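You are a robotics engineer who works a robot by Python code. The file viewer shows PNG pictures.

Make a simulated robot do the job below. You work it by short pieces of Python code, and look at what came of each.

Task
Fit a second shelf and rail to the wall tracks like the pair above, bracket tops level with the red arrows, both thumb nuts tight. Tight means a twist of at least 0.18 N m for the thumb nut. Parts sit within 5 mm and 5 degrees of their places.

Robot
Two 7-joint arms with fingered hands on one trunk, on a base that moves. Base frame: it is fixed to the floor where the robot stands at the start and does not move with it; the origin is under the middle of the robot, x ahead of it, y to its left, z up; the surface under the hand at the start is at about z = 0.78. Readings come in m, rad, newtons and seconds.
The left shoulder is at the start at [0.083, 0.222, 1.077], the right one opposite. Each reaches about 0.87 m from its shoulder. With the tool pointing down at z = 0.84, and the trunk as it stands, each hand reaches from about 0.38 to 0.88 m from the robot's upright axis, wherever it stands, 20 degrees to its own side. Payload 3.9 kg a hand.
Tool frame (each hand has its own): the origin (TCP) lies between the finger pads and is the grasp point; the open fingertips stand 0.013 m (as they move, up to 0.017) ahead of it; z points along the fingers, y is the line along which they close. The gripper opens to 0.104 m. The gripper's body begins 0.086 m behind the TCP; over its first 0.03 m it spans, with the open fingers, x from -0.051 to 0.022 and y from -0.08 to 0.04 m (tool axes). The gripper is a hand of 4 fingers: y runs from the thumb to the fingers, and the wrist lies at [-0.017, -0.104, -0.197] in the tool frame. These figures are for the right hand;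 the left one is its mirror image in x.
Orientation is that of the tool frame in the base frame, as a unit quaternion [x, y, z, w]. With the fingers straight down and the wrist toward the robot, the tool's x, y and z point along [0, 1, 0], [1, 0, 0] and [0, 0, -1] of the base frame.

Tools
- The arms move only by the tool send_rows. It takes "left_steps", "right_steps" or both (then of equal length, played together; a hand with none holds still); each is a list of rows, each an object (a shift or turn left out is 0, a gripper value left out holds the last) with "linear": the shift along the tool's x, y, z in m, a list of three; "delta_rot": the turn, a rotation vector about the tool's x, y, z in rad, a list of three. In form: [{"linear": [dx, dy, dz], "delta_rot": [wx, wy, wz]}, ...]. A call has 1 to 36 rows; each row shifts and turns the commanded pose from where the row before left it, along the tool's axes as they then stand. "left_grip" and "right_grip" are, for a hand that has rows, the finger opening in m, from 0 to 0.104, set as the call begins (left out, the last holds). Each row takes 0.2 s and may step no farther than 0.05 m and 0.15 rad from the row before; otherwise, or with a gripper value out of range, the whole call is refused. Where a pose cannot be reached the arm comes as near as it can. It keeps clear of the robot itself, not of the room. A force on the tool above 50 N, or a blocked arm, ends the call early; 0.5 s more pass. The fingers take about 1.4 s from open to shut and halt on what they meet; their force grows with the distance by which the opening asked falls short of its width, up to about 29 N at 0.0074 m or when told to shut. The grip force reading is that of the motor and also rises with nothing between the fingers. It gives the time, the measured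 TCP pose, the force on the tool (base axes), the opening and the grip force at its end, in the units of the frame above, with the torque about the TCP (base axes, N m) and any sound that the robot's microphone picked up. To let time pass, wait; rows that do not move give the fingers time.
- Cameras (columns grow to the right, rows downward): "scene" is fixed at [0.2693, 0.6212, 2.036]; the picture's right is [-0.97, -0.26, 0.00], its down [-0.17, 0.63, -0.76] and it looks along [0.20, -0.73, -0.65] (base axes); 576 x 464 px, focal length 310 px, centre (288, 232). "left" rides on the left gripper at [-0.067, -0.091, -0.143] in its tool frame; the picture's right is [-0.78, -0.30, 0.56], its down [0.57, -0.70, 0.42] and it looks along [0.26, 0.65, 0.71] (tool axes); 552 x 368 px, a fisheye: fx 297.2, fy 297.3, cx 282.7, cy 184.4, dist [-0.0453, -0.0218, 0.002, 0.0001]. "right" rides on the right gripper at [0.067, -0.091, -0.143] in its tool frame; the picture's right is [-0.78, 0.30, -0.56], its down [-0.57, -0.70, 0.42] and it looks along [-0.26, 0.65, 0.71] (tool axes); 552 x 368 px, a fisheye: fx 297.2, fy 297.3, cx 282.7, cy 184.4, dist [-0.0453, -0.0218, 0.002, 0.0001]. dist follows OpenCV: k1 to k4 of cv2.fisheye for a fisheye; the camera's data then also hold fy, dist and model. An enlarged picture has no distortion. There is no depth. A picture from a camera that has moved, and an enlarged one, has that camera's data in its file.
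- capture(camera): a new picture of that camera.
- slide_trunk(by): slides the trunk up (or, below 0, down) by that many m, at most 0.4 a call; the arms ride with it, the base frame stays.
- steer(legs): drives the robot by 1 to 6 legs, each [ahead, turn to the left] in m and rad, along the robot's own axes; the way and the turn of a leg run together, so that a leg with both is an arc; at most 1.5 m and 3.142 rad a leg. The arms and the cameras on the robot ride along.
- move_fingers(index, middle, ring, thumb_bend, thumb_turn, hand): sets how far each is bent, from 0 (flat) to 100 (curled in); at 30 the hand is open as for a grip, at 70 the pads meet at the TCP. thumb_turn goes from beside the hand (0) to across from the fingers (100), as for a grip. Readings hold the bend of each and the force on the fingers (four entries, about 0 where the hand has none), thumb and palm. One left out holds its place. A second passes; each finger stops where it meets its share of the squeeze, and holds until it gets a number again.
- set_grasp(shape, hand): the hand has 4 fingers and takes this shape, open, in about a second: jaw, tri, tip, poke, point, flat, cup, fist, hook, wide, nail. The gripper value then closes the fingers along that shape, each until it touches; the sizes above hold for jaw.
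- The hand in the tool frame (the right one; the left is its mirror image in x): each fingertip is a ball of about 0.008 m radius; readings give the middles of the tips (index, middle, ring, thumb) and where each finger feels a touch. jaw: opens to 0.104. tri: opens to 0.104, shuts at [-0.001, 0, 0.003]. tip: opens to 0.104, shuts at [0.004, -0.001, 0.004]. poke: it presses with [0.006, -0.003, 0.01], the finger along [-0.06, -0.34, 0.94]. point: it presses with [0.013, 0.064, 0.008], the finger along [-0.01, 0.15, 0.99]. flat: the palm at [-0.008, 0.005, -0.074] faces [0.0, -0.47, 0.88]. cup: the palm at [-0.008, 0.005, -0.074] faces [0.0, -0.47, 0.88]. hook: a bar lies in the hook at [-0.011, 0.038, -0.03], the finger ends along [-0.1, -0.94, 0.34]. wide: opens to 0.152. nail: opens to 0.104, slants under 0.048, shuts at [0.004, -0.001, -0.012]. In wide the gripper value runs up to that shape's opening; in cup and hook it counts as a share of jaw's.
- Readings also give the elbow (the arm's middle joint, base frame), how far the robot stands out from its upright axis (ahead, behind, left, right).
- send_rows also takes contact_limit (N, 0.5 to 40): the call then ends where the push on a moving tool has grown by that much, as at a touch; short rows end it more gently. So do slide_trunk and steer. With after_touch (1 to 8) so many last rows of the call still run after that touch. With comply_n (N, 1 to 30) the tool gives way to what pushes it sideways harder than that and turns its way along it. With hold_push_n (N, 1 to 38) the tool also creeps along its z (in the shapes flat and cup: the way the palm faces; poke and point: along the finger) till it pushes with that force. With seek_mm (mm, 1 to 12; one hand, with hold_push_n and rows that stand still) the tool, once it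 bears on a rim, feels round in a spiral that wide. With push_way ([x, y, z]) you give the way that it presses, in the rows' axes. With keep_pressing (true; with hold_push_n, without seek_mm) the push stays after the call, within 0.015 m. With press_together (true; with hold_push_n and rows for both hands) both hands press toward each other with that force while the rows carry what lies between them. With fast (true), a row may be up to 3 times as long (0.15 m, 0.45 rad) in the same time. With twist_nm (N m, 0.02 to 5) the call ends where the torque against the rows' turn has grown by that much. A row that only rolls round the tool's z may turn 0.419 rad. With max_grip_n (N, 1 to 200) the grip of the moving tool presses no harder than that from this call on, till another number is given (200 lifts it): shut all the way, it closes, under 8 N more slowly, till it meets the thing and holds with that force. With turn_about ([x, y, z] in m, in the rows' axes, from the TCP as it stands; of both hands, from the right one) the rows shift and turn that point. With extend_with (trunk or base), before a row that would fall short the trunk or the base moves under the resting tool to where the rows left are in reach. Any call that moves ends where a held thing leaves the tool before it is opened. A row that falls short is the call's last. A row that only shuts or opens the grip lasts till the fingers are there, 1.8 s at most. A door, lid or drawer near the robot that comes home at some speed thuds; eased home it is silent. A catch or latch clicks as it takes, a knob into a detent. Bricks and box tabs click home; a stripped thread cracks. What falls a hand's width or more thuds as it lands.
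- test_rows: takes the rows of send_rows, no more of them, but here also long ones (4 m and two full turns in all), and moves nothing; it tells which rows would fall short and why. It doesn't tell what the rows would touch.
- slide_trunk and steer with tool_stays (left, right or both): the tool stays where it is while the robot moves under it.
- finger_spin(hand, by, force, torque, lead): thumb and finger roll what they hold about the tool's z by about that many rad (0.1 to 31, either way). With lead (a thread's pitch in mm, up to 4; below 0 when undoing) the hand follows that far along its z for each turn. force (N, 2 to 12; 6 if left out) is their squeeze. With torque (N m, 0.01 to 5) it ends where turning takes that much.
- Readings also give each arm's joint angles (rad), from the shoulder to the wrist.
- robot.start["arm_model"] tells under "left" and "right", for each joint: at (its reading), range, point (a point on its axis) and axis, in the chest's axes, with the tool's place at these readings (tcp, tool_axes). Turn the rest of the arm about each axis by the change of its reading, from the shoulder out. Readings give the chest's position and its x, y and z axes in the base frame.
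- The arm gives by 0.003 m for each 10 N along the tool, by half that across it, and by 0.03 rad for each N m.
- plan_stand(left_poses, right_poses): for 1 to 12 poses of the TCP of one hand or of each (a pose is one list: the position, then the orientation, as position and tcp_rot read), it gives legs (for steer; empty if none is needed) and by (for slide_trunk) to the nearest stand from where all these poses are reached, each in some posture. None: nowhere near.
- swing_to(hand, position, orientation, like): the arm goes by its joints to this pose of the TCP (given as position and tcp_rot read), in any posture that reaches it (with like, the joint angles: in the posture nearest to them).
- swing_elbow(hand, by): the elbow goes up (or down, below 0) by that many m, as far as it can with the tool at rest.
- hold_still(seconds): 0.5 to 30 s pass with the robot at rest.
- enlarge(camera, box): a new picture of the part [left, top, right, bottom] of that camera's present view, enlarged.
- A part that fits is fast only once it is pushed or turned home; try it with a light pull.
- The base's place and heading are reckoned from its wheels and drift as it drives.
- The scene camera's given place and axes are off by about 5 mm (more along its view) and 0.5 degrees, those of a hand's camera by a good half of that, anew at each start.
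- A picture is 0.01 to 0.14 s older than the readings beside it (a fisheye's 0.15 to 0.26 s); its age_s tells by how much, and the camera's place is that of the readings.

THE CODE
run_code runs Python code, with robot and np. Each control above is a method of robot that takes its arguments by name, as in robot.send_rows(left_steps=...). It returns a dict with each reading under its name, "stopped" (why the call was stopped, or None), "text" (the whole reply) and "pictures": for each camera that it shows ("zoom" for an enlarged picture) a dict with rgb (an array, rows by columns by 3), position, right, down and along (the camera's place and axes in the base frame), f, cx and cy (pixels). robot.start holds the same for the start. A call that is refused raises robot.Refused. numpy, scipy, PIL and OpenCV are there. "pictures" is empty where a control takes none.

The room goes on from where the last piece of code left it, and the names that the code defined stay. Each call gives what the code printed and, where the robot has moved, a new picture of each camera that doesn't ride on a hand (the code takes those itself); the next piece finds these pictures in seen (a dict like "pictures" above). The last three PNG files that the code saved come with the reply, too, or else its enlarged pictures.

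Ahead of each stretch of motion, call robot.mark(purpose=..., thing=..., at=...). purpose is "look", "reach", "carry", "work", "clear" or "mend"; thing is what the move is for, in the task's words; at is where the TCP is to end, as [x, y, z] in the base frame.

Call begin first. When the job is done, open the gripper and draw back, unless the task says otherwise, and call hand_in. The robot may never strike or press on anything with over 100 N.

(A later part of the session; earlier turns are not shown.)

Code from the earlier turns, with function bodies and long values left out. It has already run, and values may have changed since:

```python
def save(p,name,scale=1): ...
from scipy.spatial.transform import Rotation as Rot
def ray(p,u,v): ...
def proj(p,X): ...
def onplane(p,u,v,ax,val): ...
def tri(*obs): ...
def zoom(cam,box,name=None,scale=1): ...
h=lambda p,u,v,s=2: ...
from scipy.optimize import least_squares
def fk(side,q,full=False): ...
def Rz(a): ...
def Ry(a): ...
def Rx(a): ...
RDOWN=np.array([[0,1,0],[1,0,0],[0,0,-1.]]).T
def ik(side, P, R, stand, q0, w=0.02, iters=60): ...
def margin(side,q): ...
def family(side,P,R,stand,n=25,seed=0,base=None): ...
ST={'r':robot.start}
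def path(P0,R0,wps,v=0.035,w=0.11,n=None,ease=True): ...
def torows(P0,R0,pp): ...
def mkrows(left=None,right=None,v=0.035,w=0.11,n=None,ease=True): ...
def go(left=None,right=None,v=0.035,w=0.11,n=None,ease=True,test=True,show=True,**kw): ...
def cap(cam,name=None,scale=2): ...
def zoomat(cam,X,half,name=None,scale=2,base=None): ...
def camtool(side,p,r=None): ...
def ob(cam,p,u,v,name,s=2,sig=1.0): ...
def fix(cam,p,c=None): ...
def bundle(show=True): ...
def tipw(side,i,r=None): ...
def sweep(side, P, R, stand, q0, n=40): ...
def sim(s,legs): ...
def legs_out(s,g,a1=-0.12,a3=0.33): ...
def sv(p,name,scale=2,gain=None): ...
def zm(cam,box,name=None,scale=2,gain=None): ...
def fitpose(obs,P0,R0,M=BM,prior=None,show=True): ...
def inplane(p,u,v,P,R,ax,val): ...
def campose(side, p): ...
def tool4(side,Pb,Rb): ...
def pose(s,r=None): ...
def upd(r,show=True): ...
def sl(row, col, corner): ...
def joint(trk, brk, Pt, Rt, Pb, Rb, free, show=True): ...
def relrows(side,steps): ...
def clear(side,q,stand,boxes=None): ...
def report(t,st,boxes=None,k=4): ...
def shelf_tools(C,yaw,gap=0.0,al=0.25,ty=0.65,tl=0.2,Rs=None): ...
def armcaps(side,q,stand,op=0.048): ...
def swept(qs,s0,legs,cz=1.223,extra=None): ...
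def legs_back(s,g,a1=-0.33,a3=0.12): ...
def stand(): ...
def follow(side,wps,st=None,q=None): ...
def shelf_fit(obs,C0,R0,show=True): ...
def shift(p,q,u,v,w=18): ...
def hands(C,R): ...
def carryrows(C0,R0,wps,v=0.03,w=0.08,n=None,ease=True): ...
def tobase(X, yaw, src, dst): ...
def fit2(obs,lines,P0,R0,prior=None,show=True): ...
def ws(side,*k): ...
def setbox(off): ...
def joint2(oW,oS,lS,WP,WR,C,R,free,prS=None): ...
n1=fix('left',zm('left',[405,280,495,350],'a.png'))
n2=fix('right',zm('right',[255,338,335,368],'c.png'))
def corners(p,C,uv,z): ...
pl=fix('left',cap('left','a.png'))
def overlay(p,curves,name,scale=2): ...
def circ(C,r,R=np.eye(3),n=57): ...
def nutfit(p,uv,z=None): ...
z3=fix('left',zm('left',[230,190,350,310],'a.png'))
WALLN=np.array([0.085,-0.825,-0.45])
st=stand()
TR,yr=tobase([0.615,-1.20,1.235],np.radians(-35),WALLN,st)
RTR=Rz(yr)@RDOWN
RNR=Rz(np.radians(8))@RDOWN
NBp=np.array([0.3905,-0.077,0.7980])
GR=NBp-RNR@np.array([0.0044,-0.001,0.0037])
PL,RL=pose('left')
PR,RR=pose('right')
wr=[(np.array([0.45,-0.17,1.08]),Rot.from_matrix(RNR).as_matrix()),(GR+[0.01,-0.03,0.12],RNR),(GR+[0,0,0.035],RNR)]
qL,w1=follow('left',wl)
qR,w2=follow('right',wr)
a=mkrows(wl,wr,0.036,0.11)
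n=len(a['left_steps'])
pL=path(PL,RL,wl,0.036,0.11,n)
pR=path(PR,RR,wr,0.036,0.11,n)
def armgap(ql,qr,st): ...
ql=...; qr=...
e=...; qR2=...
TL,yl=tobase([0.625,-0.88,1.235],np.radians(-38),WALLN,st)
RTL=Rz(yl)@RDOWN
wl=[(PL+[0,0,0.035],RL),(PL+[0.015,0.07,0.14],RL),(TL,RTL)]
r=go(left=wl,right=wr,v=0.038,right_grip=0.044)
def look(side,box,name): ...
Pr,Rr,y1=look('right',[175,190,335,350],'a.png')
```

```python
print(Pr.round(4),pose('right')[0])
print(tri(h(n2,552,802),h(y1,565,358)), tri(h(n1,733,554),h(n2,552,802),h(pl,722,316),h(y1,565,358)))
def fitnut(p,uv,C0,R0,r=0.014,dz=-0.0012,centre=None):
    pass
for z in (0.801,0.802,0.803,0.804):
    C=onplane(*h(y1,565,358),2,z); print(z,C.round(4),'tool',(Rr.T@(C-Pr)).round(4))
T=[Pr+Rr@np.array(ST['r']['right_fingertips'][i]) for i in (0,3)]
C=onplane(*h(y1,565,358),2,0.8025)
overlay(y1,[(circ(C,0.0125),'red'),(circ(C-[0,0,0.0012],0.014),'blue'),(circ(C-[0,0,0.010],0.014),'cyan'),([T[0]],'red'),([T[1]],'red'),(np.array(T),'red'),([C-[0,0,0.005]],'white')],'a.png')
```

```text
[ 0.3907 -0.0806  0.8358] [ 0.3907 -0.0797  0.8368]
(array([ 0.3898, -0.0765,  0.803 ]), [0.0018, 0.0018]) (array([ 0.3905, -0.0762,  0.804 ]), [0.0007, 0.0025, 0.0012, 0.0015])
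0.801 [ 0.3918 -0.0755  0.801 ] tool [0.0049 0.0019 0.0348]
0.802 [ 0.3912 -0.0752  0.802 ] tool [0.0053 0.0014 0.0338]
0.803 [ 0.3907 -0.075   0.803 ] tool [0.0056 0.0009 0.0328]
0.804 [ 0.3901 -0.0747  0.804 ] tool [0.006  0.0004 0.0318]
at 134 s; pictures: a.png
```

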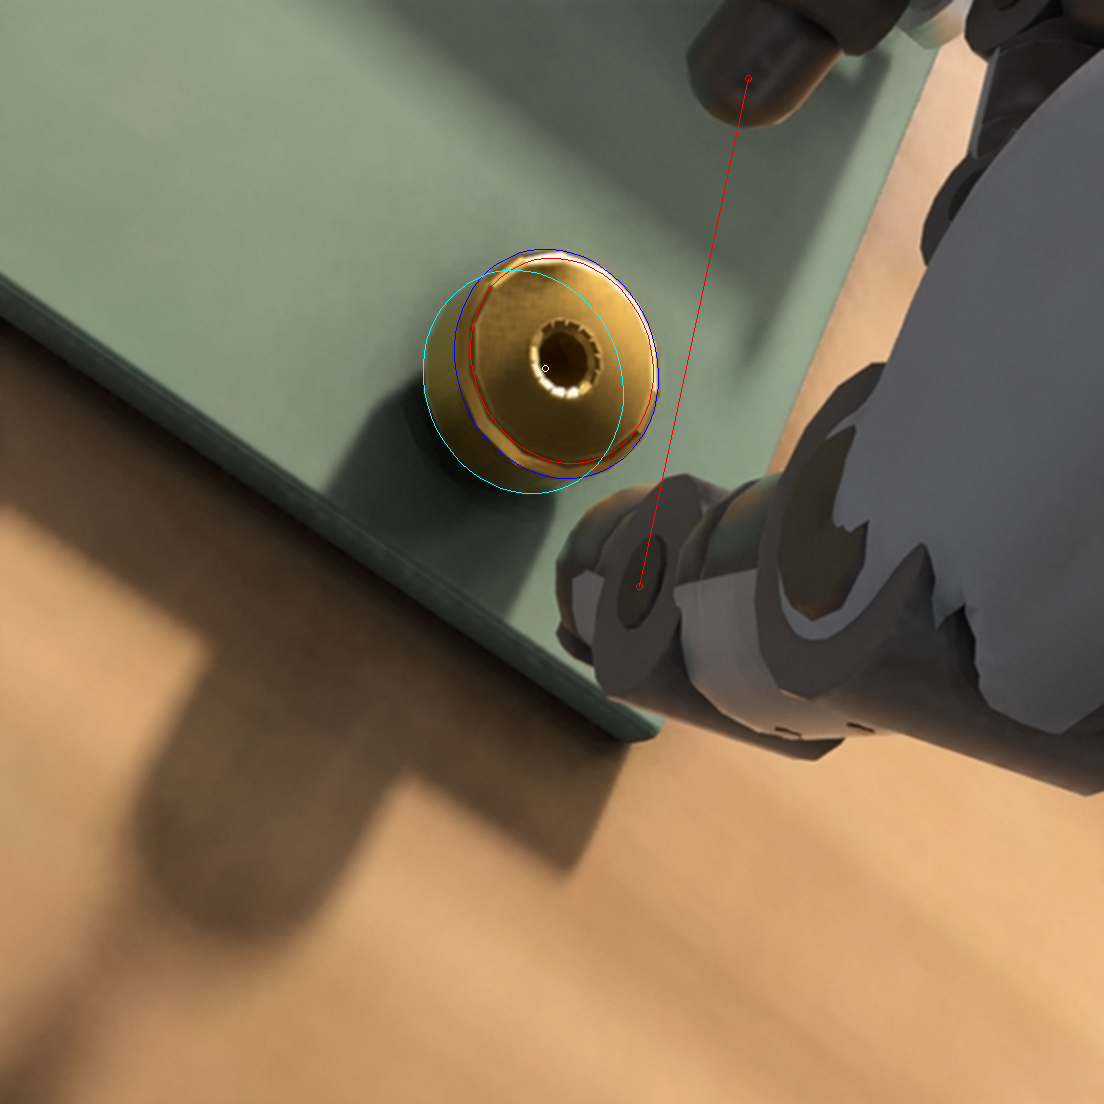

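```python
d=np.array([0.0005,0.0012,0.0343])
rows=[{'linear':[d[0]*a,d[1]*a,d[2]*b]} for a,b in ((0.5,0.15),(0.5,0.2),(0,0.2),(0,0.2),(0,0.15),(0,0.1))]
r=upd(robot.send_rows(right_steps=rows,contact_limit=4))
Pr,Rr,y2=look('right',[175,190,335,350],'a.png')
```

```text
stopped: None | clock 135.3 | base [-0.0872, -0.0513, -0.022] chest [-0.0861, -0.0527, 1.2193]
  left [0.4253, 0.1227, 1.2351] [0.785, 0.62, -0.001, 0.001] F [-0.2, -0.8, -0.5] T [-0.05, -0.01, 0.03] open 0.0204 gf 4.3 ff [4.2, 0.0, 0.0, 0.0, 4.2, 0.1]
     q [0.953, 1.199, -0.253, 2.251, 1.354, -1.752, 0.853] elbow [0.1801, 0.3985, 1.2099]
  right [0.3923, -0.0798, 0.804] [0.655, 0.756, -0.001, -0.001] F [0.4, 0.0, 0.0] T [0.01, 0.0, 0.04] open 0.0437 gf 0.0 ff [0.0, 0.0, 0.1, 0.0, 0.0, 0.0]
     q [1.112, 0.784, -1.489, 1.864, -2.609, 1.101, -1.684] elbow [0.2381, -0.4177, 1.1505]
  extra: ["right joints allow a turn about the tool's z of: [5.76, -0.698]"]
at 135 s; pictures: scene, a.png
```

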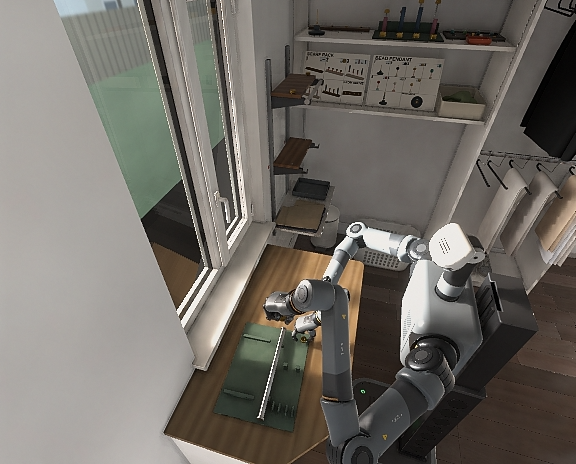

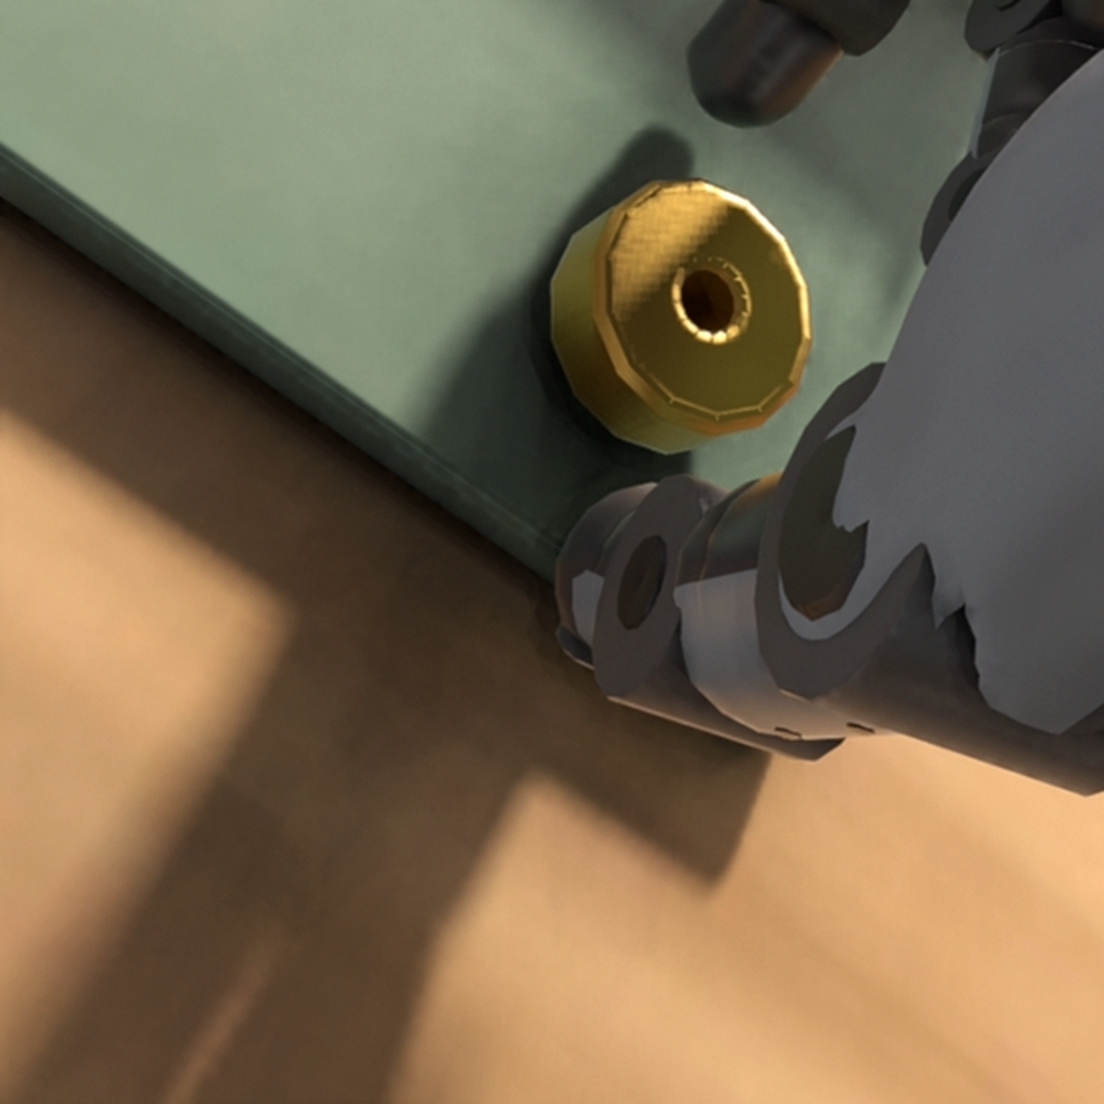

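```python
print(Pr.round(4))
for z in (0.802,0.803):
    C=onplane(*h(y2,711,300),2,z); print(z,C.round(4),'tool',(Rr.T@(C-Pr)).round(4))
r=upd(robot.send_rows(right_steps=[{'linear':[0.0003,0,0.001]},{},{},{},{},{}],right_grip=0.0,max_grip_n=10))
print(r['right_fingertips'],r['right_touch'])
Pr,Rr,y3=look('right',[215,185,335,305],'a.png')
```

```text
[ 0.3938 -0.0794  0.8025]
0.802 [ 0.392 -0.075  0.802] tool [ 0.0047 -0.0012  0.0005]
0.803 [ 0.3913 -0.0746  0.803 ] tool [ 0.0051 -0.0018 -0.0005]
stopped: None | clock 137.0 | base [-0.0872, -0.0513, -0.022] chest [-0.0861, -0.0527, 1.2193]
  left [0.4253, 0.1228, 1.2351] [0.785, 0.62, -0.001, 0.001] F [0.3, -0.1, -0.5] T [0.02, 0.04, -0.02] open 0.0204 gf 4.6 ff [4.2, 0.0, 0.0, 0.0, 4.3, 0.0]
     q [0.953, 1.199, -0.253, 2.251, 1.354, -1.752, 0.853] elbow [0.1801, 0.3985, 1.2099]
  right [0.3927, -0.0798, 0.8016] [0.655, 0.756, -0.001, -0.001] F [-0.2, -0.3, -0.3] T [-0.02, -0.04, 0.0] open 0.024 gf 9.9 ff [8.1, 0.0, 0.0, 0.0, 8.1, 0.0]
     q [1.11, 0.78, -1.489, 1.861, -2.611, 1.1, -1.684] elbow [0.2379, -0.4158, 1.1505]
  extra: ["right joints allow a turn about the tool's z of: [5.76, -0.698]"]
[[0.0076, 0.0184, 0.0039], [-0.0106, -0.0028, -0.051], [-0.0303, -0.0059, -0.0592], [-0.0006, -0.021, 0.0033]] [[0.0057, 0.0139, 0.0043], None, None, [0.0025, -0.0152, 0.003]]
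at 137 s; pictures: scene, a.png
```

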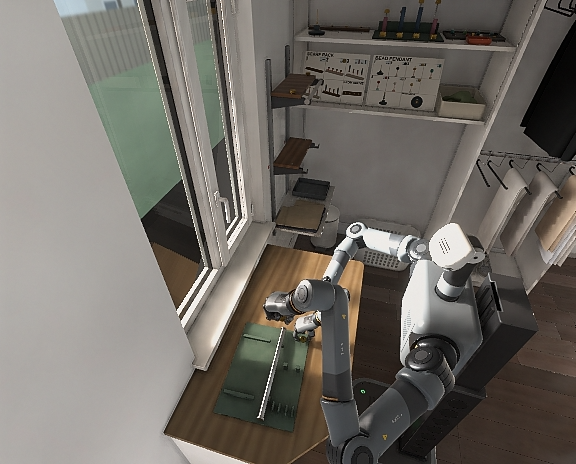

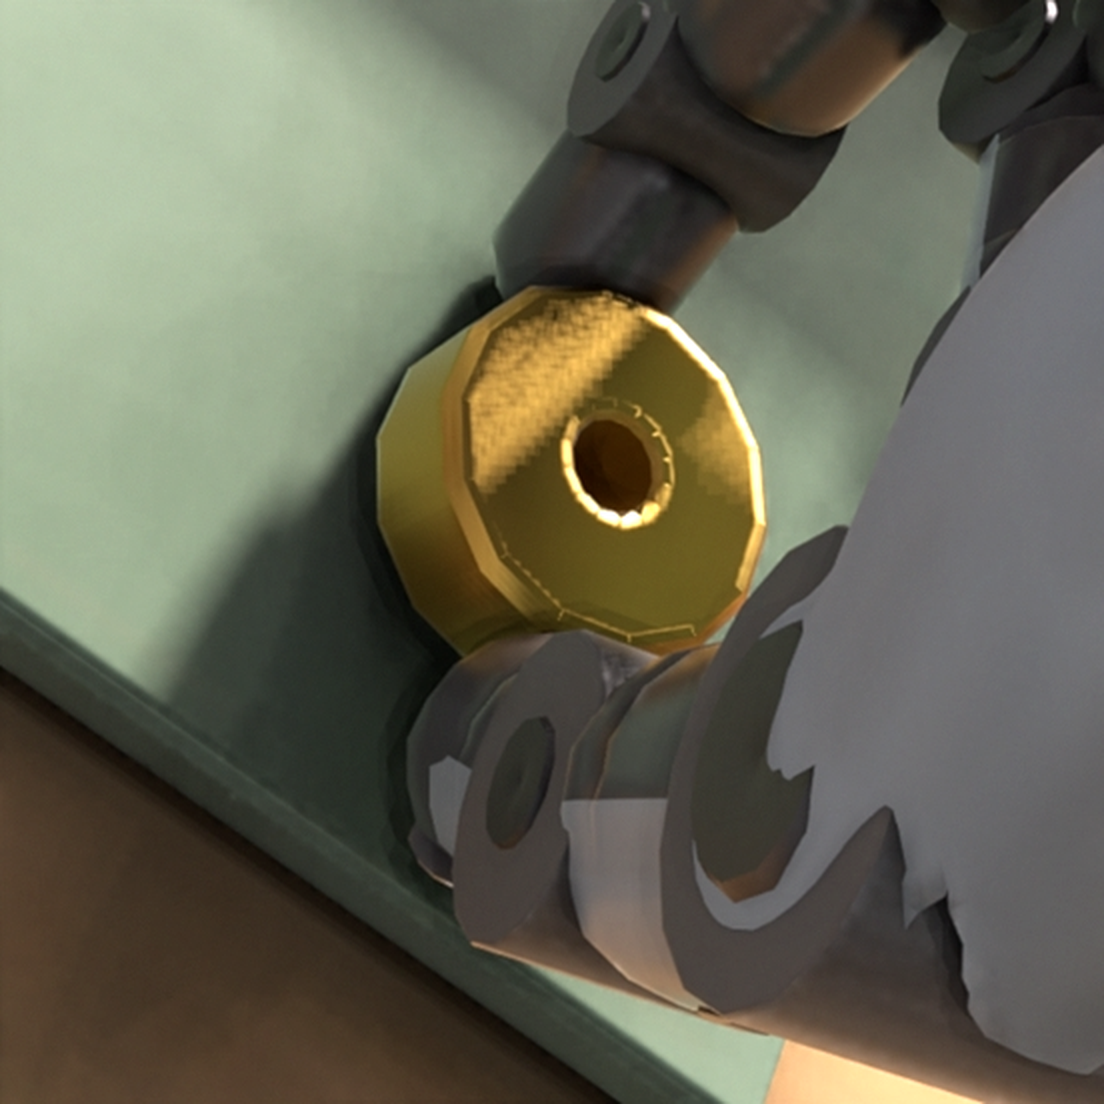

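```python
st=stand(); PR,RR=pose('right'); qL=np.array(ST['r']['left_joint angles'])
for X,yw in (([0.565,-1.165,1.225],-35),([0.56,-1.14,1.225],-30),([0.55,-1.15,1.22],-25)):
    TR,yr=tobase(X,np.radians(yw),WALLN,st); RTR=Rz(yr)@RDOWN
    wr=[(PR+[0,0,0.035],RR),(PR+[0.02,-0.03,0.14],RR),(TR,RTR)]
    qR,w2=follow('right',wr); print(TR.round(3),qR.round(2),armgap(qL,qR,st))
    for a3 in (0.3,0.35):
        legs=legs_out(np.array(st[:3]),WALLN,a1=-0.03,a3=a3); print('  ',legs,swept({'left':qL,'right':qR},st[:3],legs))
```

```text
[ 0.491 -0.161  1.225] [ 1.71  1.1  -1.11  1.62 -1.8   1.57 -2.1 ] (0.131, 'cam', 'cam')
   [[-0.03, -1.4899], [0.5559, 0.0], [0.3, 1.0619]] [(0.036, ('right', 'elbow', 'closet')), (0.038, ('right', 'tips', 'shelf')), (0.039, ('right', 'upper', 'closet')), (0.04, ('left', 'tips', 'studL')), (0.049, ('left', 'tips', 'shelf'))]
   [[-0.03, -1.5265], [0.5132, 0.0], [0.35, 1.0985]] [(0.036, ('right', 'elbow', 'closet')), (0.038, ('right', 'tips', 'shelf')), (0.039, ('right', 'upper', 'closet')), (0.04, ('left', 'tips', 'studL')), (0.049, ('left', 'tips', 'shelf'))]
[ 0.476 -0.141  1.225] [ 1.71  1.09 -1.09  1.67 -1.78  1.55 -2.13] (0.109, 'cam', 'cam')
   [[-0.03, -1.4899], [0.5559, 0.0], [0.3, 1.0619]] [(0.038, ('right', 'elbow', 'closet')), (0.039, ('right', 'tips', 'shelf')), (0.04, ('left', 'tips', 'studL')), (0.04, ('right', 'upper', 'closet')), (0.049, ('left', 'tips', 'shelf'))]
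   [[-0.03, -1.5265], [0.5132, 0.0], [0.35, 1.0985]] [(0.038, ('right', 'elbow', 'closet')), (0.039, ('right', 'tips', 'shelf')), (0.04, ('left', 'tips', 'studL')), (0.041, ('right', 'upper', 'closet')), (0.049, ('left', 'tips', 'shelf'))]
[ 0.471 -0.154  1.22 ] [ 1.68  1.17 -1.09  1.71 -1.74  1.49 -2.22] (0.124, 'cam', 'cam')
   [[-0.03, -1.4899], [0.5559, 0.0], [0.3, 1.0619]] [(0.027, ('right', 'elbow', 'closet')), (0.03, ('right', 'upper', 'closet')), (0.038, ('right', 'tips', 'shelf')), (0.04, ('left', 'tips', 'studL')), (0.049, ('left', 'tips', 'shelf'))]
   [[-0.03, -1.5265], [0.5132, 0.0], [0.35, 1.0985]] [(0.027, ('right', 'elbow', 'closet')), (0.03, ('right', 'upper', 'closet')), (0.038, ('right', 'tips', 'shelf')), (0.04, ('left', 'tips', 'studL')), (0.049, ('left', 'tips', 'shelf'))]
at 137 s; pictures: none, as the robot has not moved
```

```python
TR,yr=tobase([0.565,-1.165,1.225],np.radians(-35),WALLN,st); RTR=Rz(yr)@RDOWN
wr=[(PR+[0,0,0.035],RR),(PR+[0.02,-0.03,0.14],RR),(TR,RTR)]
robot.mark(purpose='carry',thing='thumb nuts',at=[0.664,-0.901,1.2])
r=go(right=wr,v=0.04)
print(r['right_touch'],r['left_touch'])
ok=r['stopped'] is None and r['right_opening']>0.015 and r['left_opening']>0.015 and r['right_finger forces'][0]>2
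qs={s:np.array(r[s+'_joint angles']) for s in ('left','right')}
legs=legs_out(np.array(stand()[:3]),WALLN,a1=-0.03,a3=0.32); sw=swept(qs,stand()[:3],legs); print(legs,sw)
if ok and sw[0][0]>0.025:
    r=upd(robot.steer(legs=legs)); print(r['right_touch'],r['left_touch'])
pl=fix('left',cap('left','a.png')); pr=fix('right',cap('right','b.png'))
```

```text
stopped: None | clock 140.3 | base [-0.0872, -0.0513, -0.022] chest [-0.0862, -0.0529, 1.2193]
  left [0.4252, 0.1226, 1.2352] [0.785, 0.62, -0.001, 0.001] F [0.8, -0.8, -0.3] T [0.02, 0.0, -0.01] open 0.0204 gf 4.4 ff [4.2, 0.1, 0.0, 0.1, 4.2, 0.0]
     q [0.953, 1.199, -0.253, 2.251, 1.354, -1.752, 0.853] elbow [0.1801, 0.3985, 1.2099]
  right [0.4918, -0.1624, 1.2251] [0.77, 0.638, 0.002, 0.001] F [0.2, -0.4, -0.5] T [0.02, 0.02, 0.0] open 0.024 gf 9.8 ff [8.4, 0.0, 0.1, 0.0, 8.3, 0.1]
     q [1.702, 1.098, -1.091, 1.634, -1.812, 1.585, -2.093] elbow [0.2127, -0.4441, 1.3368]
  extra: ["right joints allow a turn about the tool's z of: [1.92, -0.698]"]
[[0.0061, 0.0127, 0.0037], None, None, [0.0017, -0.0144, 0.0027]] [[-0.0095, 0.0122, 0.0055], None, None, [-0.0027, -0.015, 0.0022]]
[[-0.03, -1.5043], [0.5388, 0.0], [0.32, 1.0763]] [(0.037, ('right', 'elbow', 'closet')), (0.039, ('right', 'upper', 'closet')), (0.04, ('left', 'tips', 'studL')), (0.04, ('right', 'tips', 'shelf')), (0.049, ('left', 'tips', 'shelf'))]
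stopped: None | clock 150.4 | base [0.0951, -0.8244, -0.45] chest [0.0924, -0.823, 1.2183]
  left [0.6298, -0.8761, 1.2348] [0.899, 0.437, -0.001, 0.002] F [0.1, 0.1, 0.2] T [0.01, -0.01, -0.02] open 0.0205 gf 4.5 ff [4.0, 0.0, 0.0, 0.0, 4.2, 0.1]
     q [0.953, 1.197, -0.255, 2.251, 1.353, -1.752, 0.853] elbow [0.5221, -0.5243, 1.2099]
  right [0.5708, -1.162, 1.2254] [0.888, 0.459, 0.001, 0.0] F [-0.3, 0.4, -0.3] T [0.0, 0.02, -0.04] open 0.023 gf 10.5 ff [8.2, 0.1, 0.0, 0.1, 8.2, 0.1]
     q [1.702, 1.098, -1.089, 1.632, -1.81, 1.587, -2.094] elbow [0.2029, -1.3042, 1.337]
[[0.0073, 0.0141, 0.0047], None, None, [0.0034, -0.0145, 0.0028]] [[-0.0094, 0.0133, 0.0053], None, None, [-0.002, -0.0133, 0.0037]]
at 150 s; pictures: scene, a.png, b.png
```

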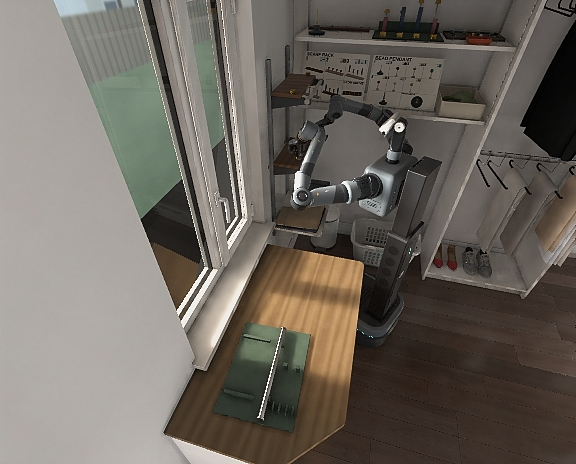

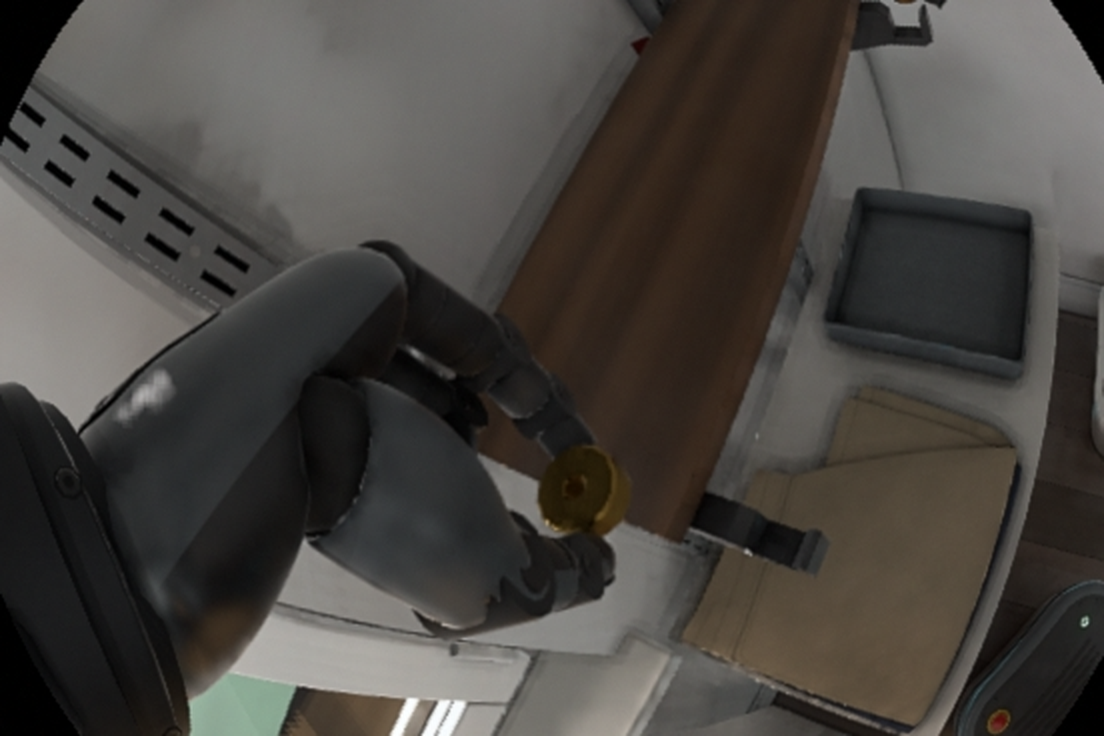

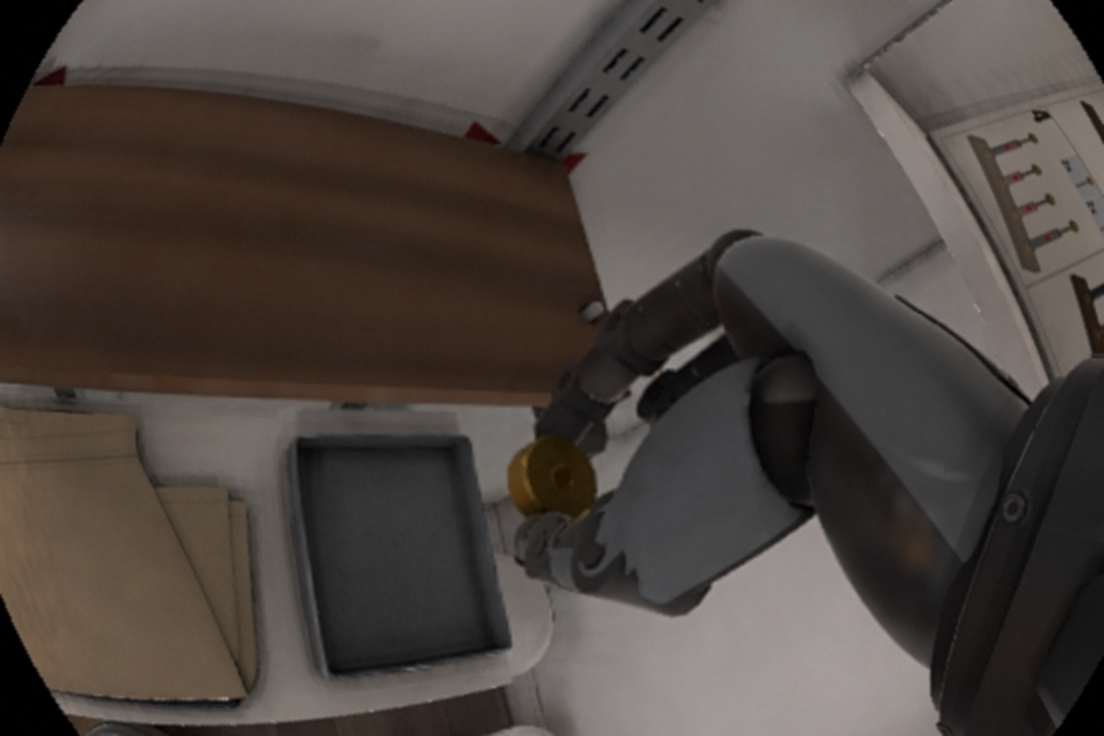

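```python
Pl,Rl,a1=look('left',[230,190,350,310],'a.png')
_,_,a2=look('left',[230,130,430,330],'b.png')
Pr,Rr,b1=look('right',[215,185,335,305],'c.png')
print(Pl,Pr)
```

```text
[ 0.6309 -0.8782  1.2369] [ 0.572  -1.1635  1.2241]
at 150 s; pictures: a.png, b.png, c.png
```

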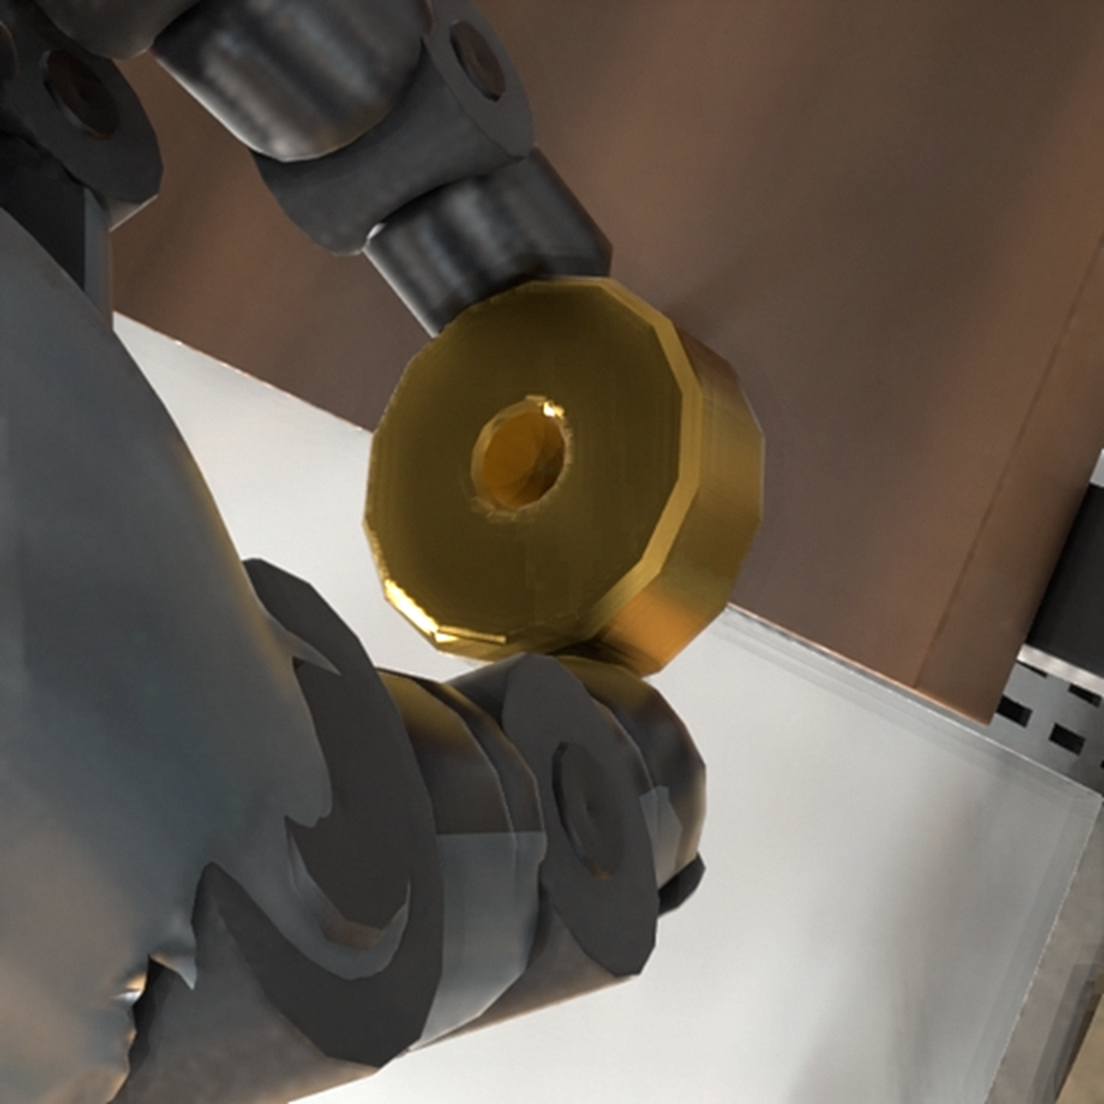

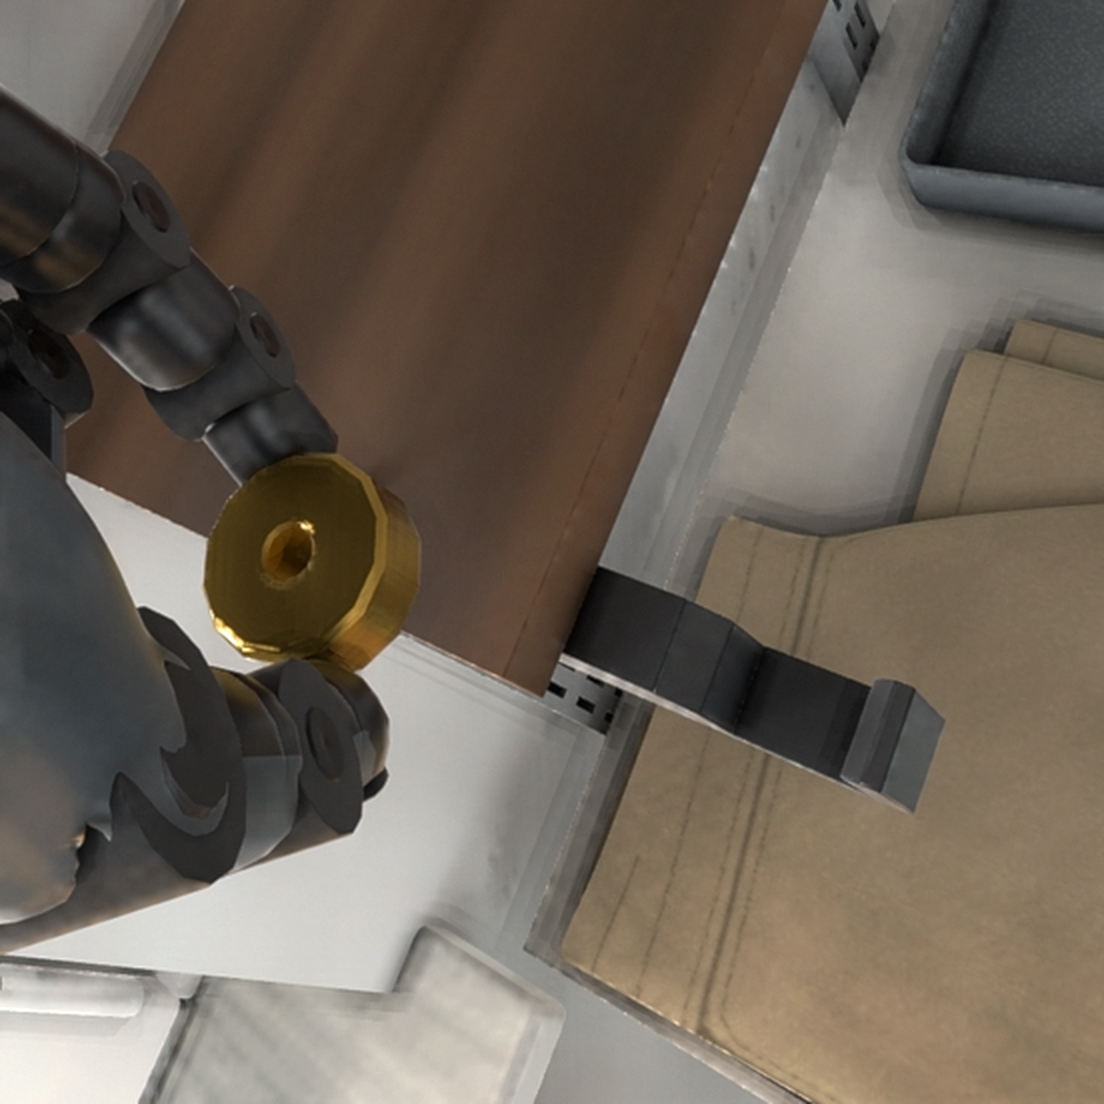

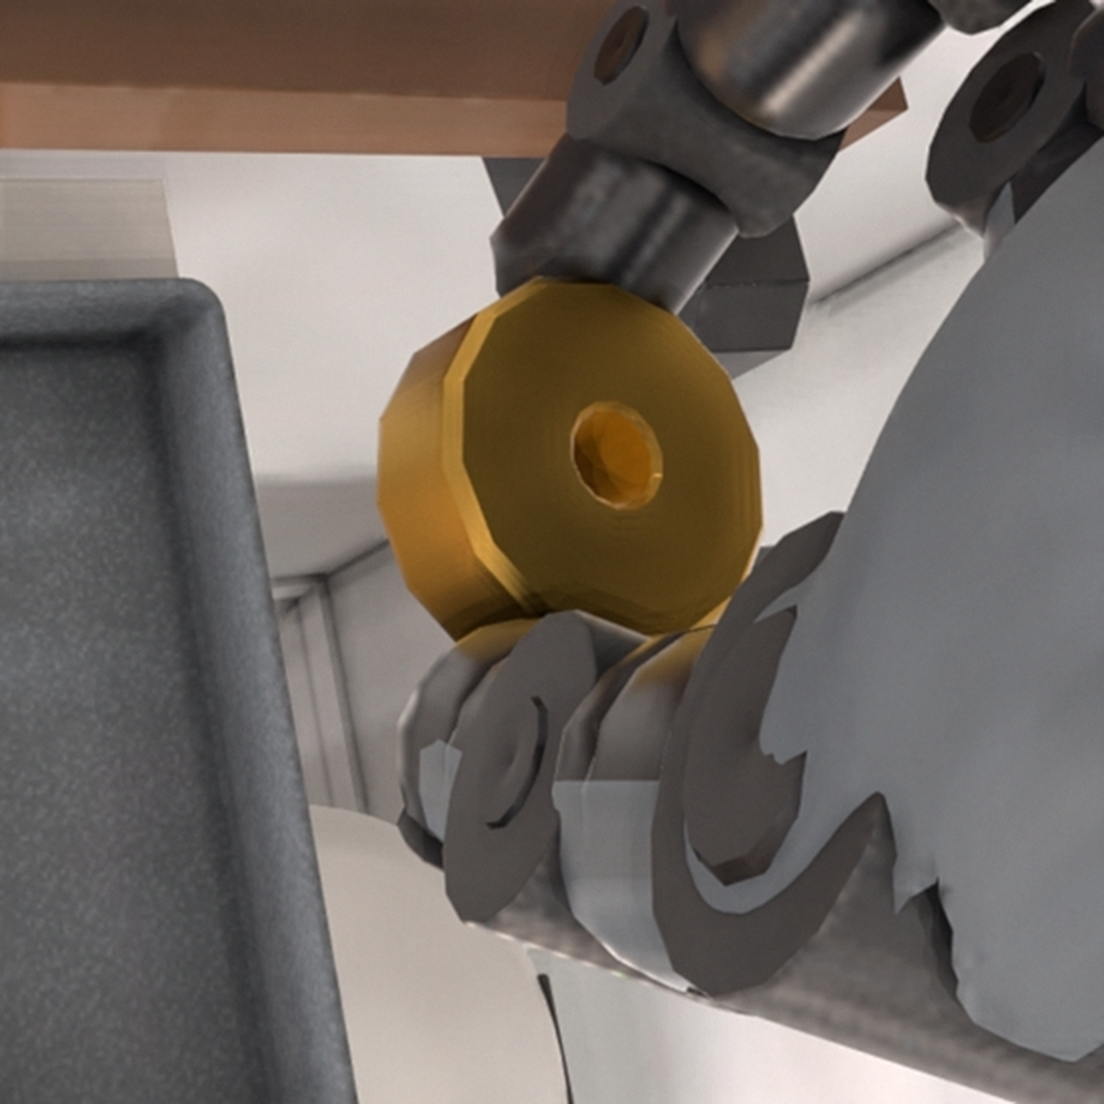

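```python
_,_,b2=look('right',[225,60,345,210],'a.png')
_,_,a3=look('left',[400,0,500,30],'b.png')
```

```text
at 150 s; pictures: a.png, b.png
```

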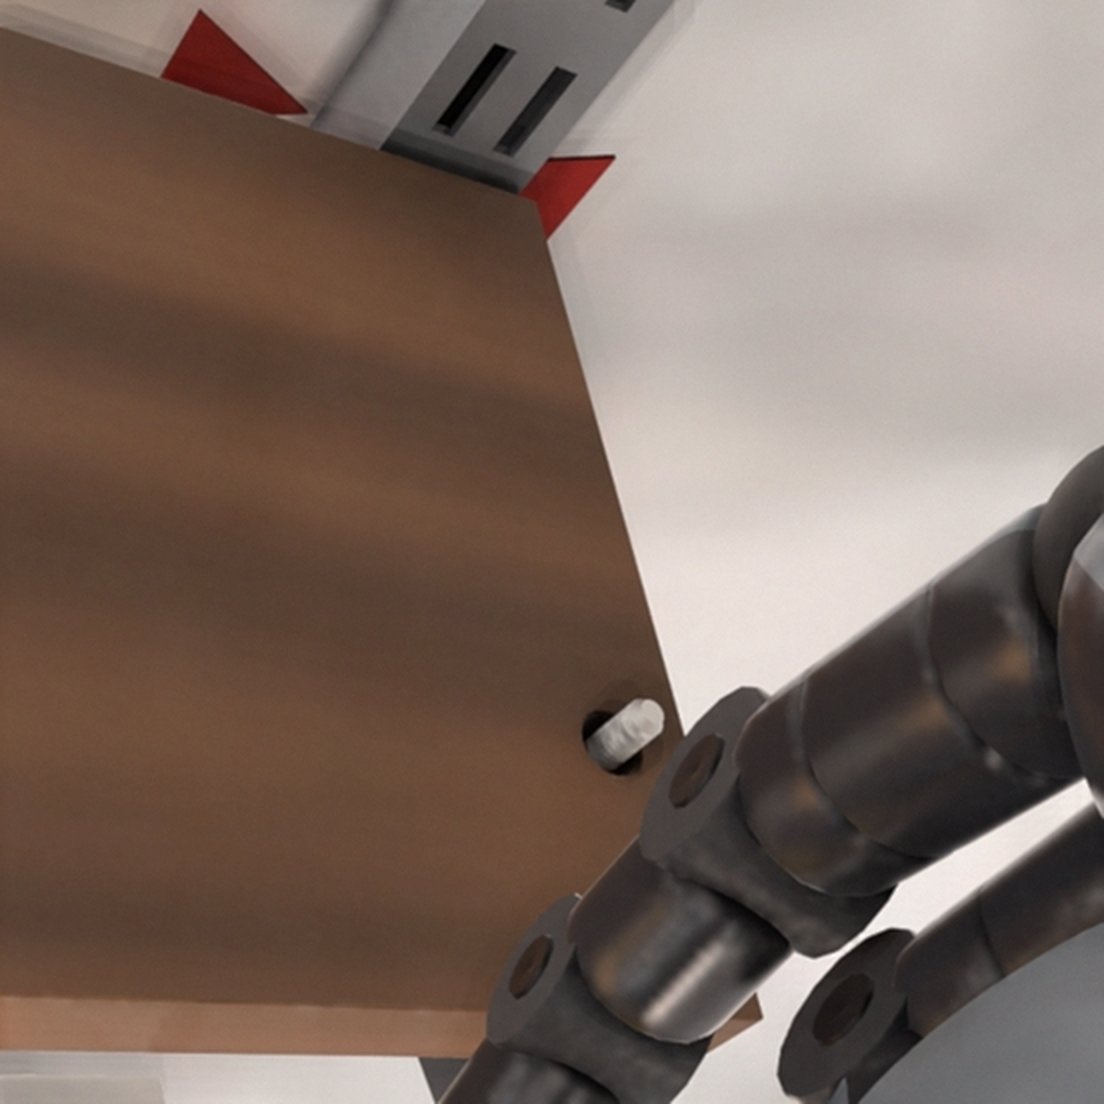

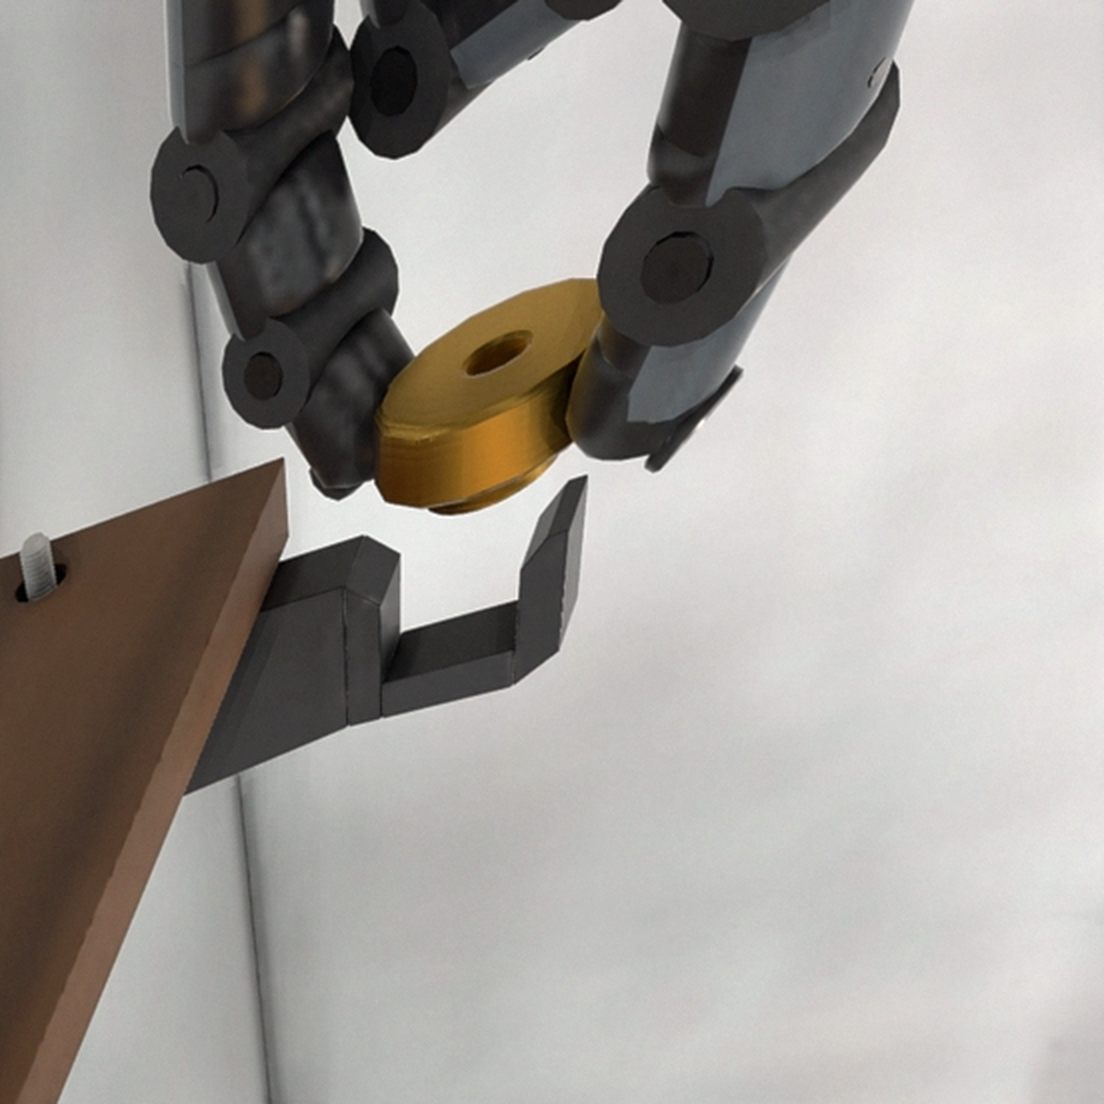

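```python
def nutfit(obs,C0,dims=(0.014,0.0012,0.0095),free_tilt=True,free_dims=False,show=True):
    # obs: (pic,u,v,kind) kind: 'c' centre of top, 't' upper outer ring corner, 'b' lower ring corner
    def model(x):
        R=Rot.from_rotvec([x[3],x[4],0]).as_matrix()@Rz(x[5]); r,a,b=(dims[0],x[6],x[7]) if free_dims else dims
        an=np.arange(14)*2*np.pi/14; ring=np.c_[r*np.cos(an),r*np.sin(an),0*an]
        return {'c':(C0+x[:3])[None],'t':C0+x[:3]+(R@(ring-[0,0,a]).T).T,'b':C0+x[:3]+(R@(ring-[0,0,b]).T).T},R
    def res(x):
        M,R=model(x); out=[]
        for p,u,v,k in obs:
            o,d=ray(p,u,v); e=M[k]-o; e=e-(e@d)[:,None]*d; out.append(e[np.argmin(np.linalg.norm(e,axis=1))]/0.0002)
        out.append(x[3:5]/(1 if free_tilt else 1e-4)); out.append((x[6:]-dims[1:])/0.01)
        return np.concatenate(out)
    best=None
    for ph in np.linspace(0,2*np.pi/14,5)[:-1]:
        s=least_squares(res,np.r_[0,0,0,0,0,ph,dims[1:]],x_scale=[.001]*3+[.05]*3+[.001]*2)
        if best is None or s.cost<best.cost: best=s
    s=best; M,R=model(s.x)
    if show: print('top',M['c'][0].round(4),'axis',R[:,2].round(3),'dims',s.x[6:].round(4),'res',(np.linalg.norm(s.fun[:3*len(obs)].reshape(-1,3),axis=1)*0.2).round(2))
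    return M['c'][0],R[:,2]
O=lambda p,k,pts:[(*h(p,u,v),k) for u,v in pts]
ob=O(z3,'c',[(520,472)])+O(z3,'t',[(606,289),(667,329),(702,402),(702,491),(668,578),(368,533),(374,455),(406,380),(391,615)])+O(z3,'b',[(733,368),(767,442),(766,527),(732,612),(673,674)])
C0=onplane(*h(z3,520,472),2,0.8025); nutfit(ob,C0,free_tilt=False,free_dims=True); nutfit(ob,C0)
ob=O(y3,'c',[(617,463)])+O(y3,'t',[(533,286),(473,325),(443,392),(446,478),(480,564),(765,523),(759,448),(724,377)])+O(y3,'b',[(411,367),(378,434),(379,519),(412,600)])
C0=onplane(*h(y3,617,463),2,0.8025); nutfit(ob,C0,free_tilt=False,free_dims=True); nutfit(ob,C0)
print('now')
ob=O(a1,'c',[(520,459)])+O(a1,'t',[(607,278),(668,318),(700,388),(698,476),(662,563),(363,519),(373,440),(410,367),(386,598)])+O(a1,'b',[(732,368),(764,436),(762,521),(727,607),(663,672)])
CL,AL=nutfit(ob,onplane(*h(a1,520,459),2,Pl[2]+0.001)); print('tool',(Rl.T@(CL-Pl)).round(4),(Rl.T@AL).round(3))
ob=O(b1,'c',[(616,456)])+O(b1,'t',[(536,277),(476,316),(443,382),(443,468),(474,553),(762,522),(758,447),(726,375)])+O(b1,'b',[(414,355),(380,420),(379,504),(409,585)])
CR,AR=nutfit(ob,onplane(*h(b1,616,456),2,Pr[2]+0.001)); print('tool',(Rr.T@(CR-Pr)).round(4),(Rr.T@AR).round(3))
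print('R nut stereo',tri(h(b1,616,456),h(a3,499,353)))
print('R stud stereo',tri(h(b2,648,715),h(a3,36,539)),'hole',tri(h(b2,613,742),h(a3,40,582)),'FR',tri(h(b2,761,1015),h(a3,288,538)))
for z in (1.1755,):
    print('FL',onplane(*h(a2,503,675),2,z).round(4),onplane(*h(a1,914,687),2,z).round(4),'FLb',onplane(*h(a2,544,696),2,z-0.016).round(4),'edge',onplane(*h(a2,68,474),2,z).round(4),onplane(*h(a2,785,0),2,z).round(4),'back',onplane(*h(a2,105,152),2,z).round(4),onplane(*h(a2,183,0),2,z).round(4))
    print('BR',onplane(*h(b2,536,200),2,z).round(4),'hole',onplane(*h(b2,613,742),2,z).round(4),'stud',onplane(*h(b2,648,715),2,z+0.009).round(4),'FRb',onplane(*h(b2,762,1016),2,z-0.016).round(4))
    print('by left cam: hole',onplane(*h(a3,40,582),2,z).round(4),'FR',onplane(*h(a3,284,458),2,z).round(4))
```

```text
top [0.3812 0.0076 0.801 ] axis [-0. -0.  1.] dims [0.0009 0.0103] res [0.29 0.15 0.07 0.16 0.11 0.24 0.48 0.06 0.3  0.19 0.17 0.13 0.08 0.09 0.28]
top [0.3799 0.0074 0.8027] axis [0.002 0.002 1.   ] dims [0.0012 0.0095] res [0.26 0.34 0.22 0.17 0.14 0.24 0.59 0.1  0.34 0.22 0.32 0.41 0.15 0.19 0.54]
top [ 0.3958 -0.0766  0.8012] axis [-0.  0.  1.] dims [0.0008 0.0103] res [0.23 0.08 0.22 0.14 0.12 0.13 0.47 0.1  0.36 0.08 0.02 0.09 0.02]
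top [ 0.3941 -0.0757  0.8038] axis [0.027 0.01  1.   ] dims [0.0012 0.0095] res [0.28 0.39 0.14 0.16 0.22 0.14 0.63 0.19 0.29 0.21 0.24 0.25 0.4 ]
now
top [ 0.6257 -0.8816  1.2382] axis [ 0.03  -0.047  0.998] dims [0.0012 0.0095] res [0.34 0.51 0.28 0.24 0.19 0.25 0.55 0.26 0.13 0.19 0.39 0.26 0.15 0.33 0.45]
tool [-0.0059 -0.0019 -0.0013] [-0.024  0.056 -0.998]
top [ 0.5756 -1.1618  1.2268] axis [ 0.001 -0.003  1.   ] dims [0.0012 0.0095] res [0.22 0.27 0.15 0.11 0.15 0.14 0.54 0.12 0.32 0.24 0.19 0.14 0.33]
tool [ 0.0035  0.0019 -0.0027] [-0.001  0.004 -1.   ]
R nut stereo (array([ 0.5745, -1.1588,  1.2306]), [0.0002, 0.0002])
R stud stereo (array([ 0.6672, -1.2325,  1.1895]), [0.0008, 0.0008]) hole (array([ 0.6685, -1.2338,  1.18  ]), [0.0008, 0.0008]) FR (array([ 0.6382, -1.2804,  1.1472]), [0.0026, 0.0026])
FL [ 0.6246 -0.8803  1.1755] [ 0.6247 -0.8801  1.1755] FLb [ 0.6246 -0.8804  1.1595] edge [ 0.736  -0.8787  1.1755] [ 0.626  -1.008   1.1755] back [ 0.7771 -0.9522  1.1755] [ 0.7784 -0.9966  1.1755]
BR [ 0.7788 -1.2525  1.1755] hole [ 0.6706 -1.2378  1.1755] stud [ 0.6699 -1.2372  1.1845] FRb [ 0.6352 -1.2689  1.1595]
by left cam: hole [ 0.6729 -1.2428  1.1755] FR [ 0.6288 -1.257   1.1755]
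at 150 s; pictures: none, as the robot has not moved
```

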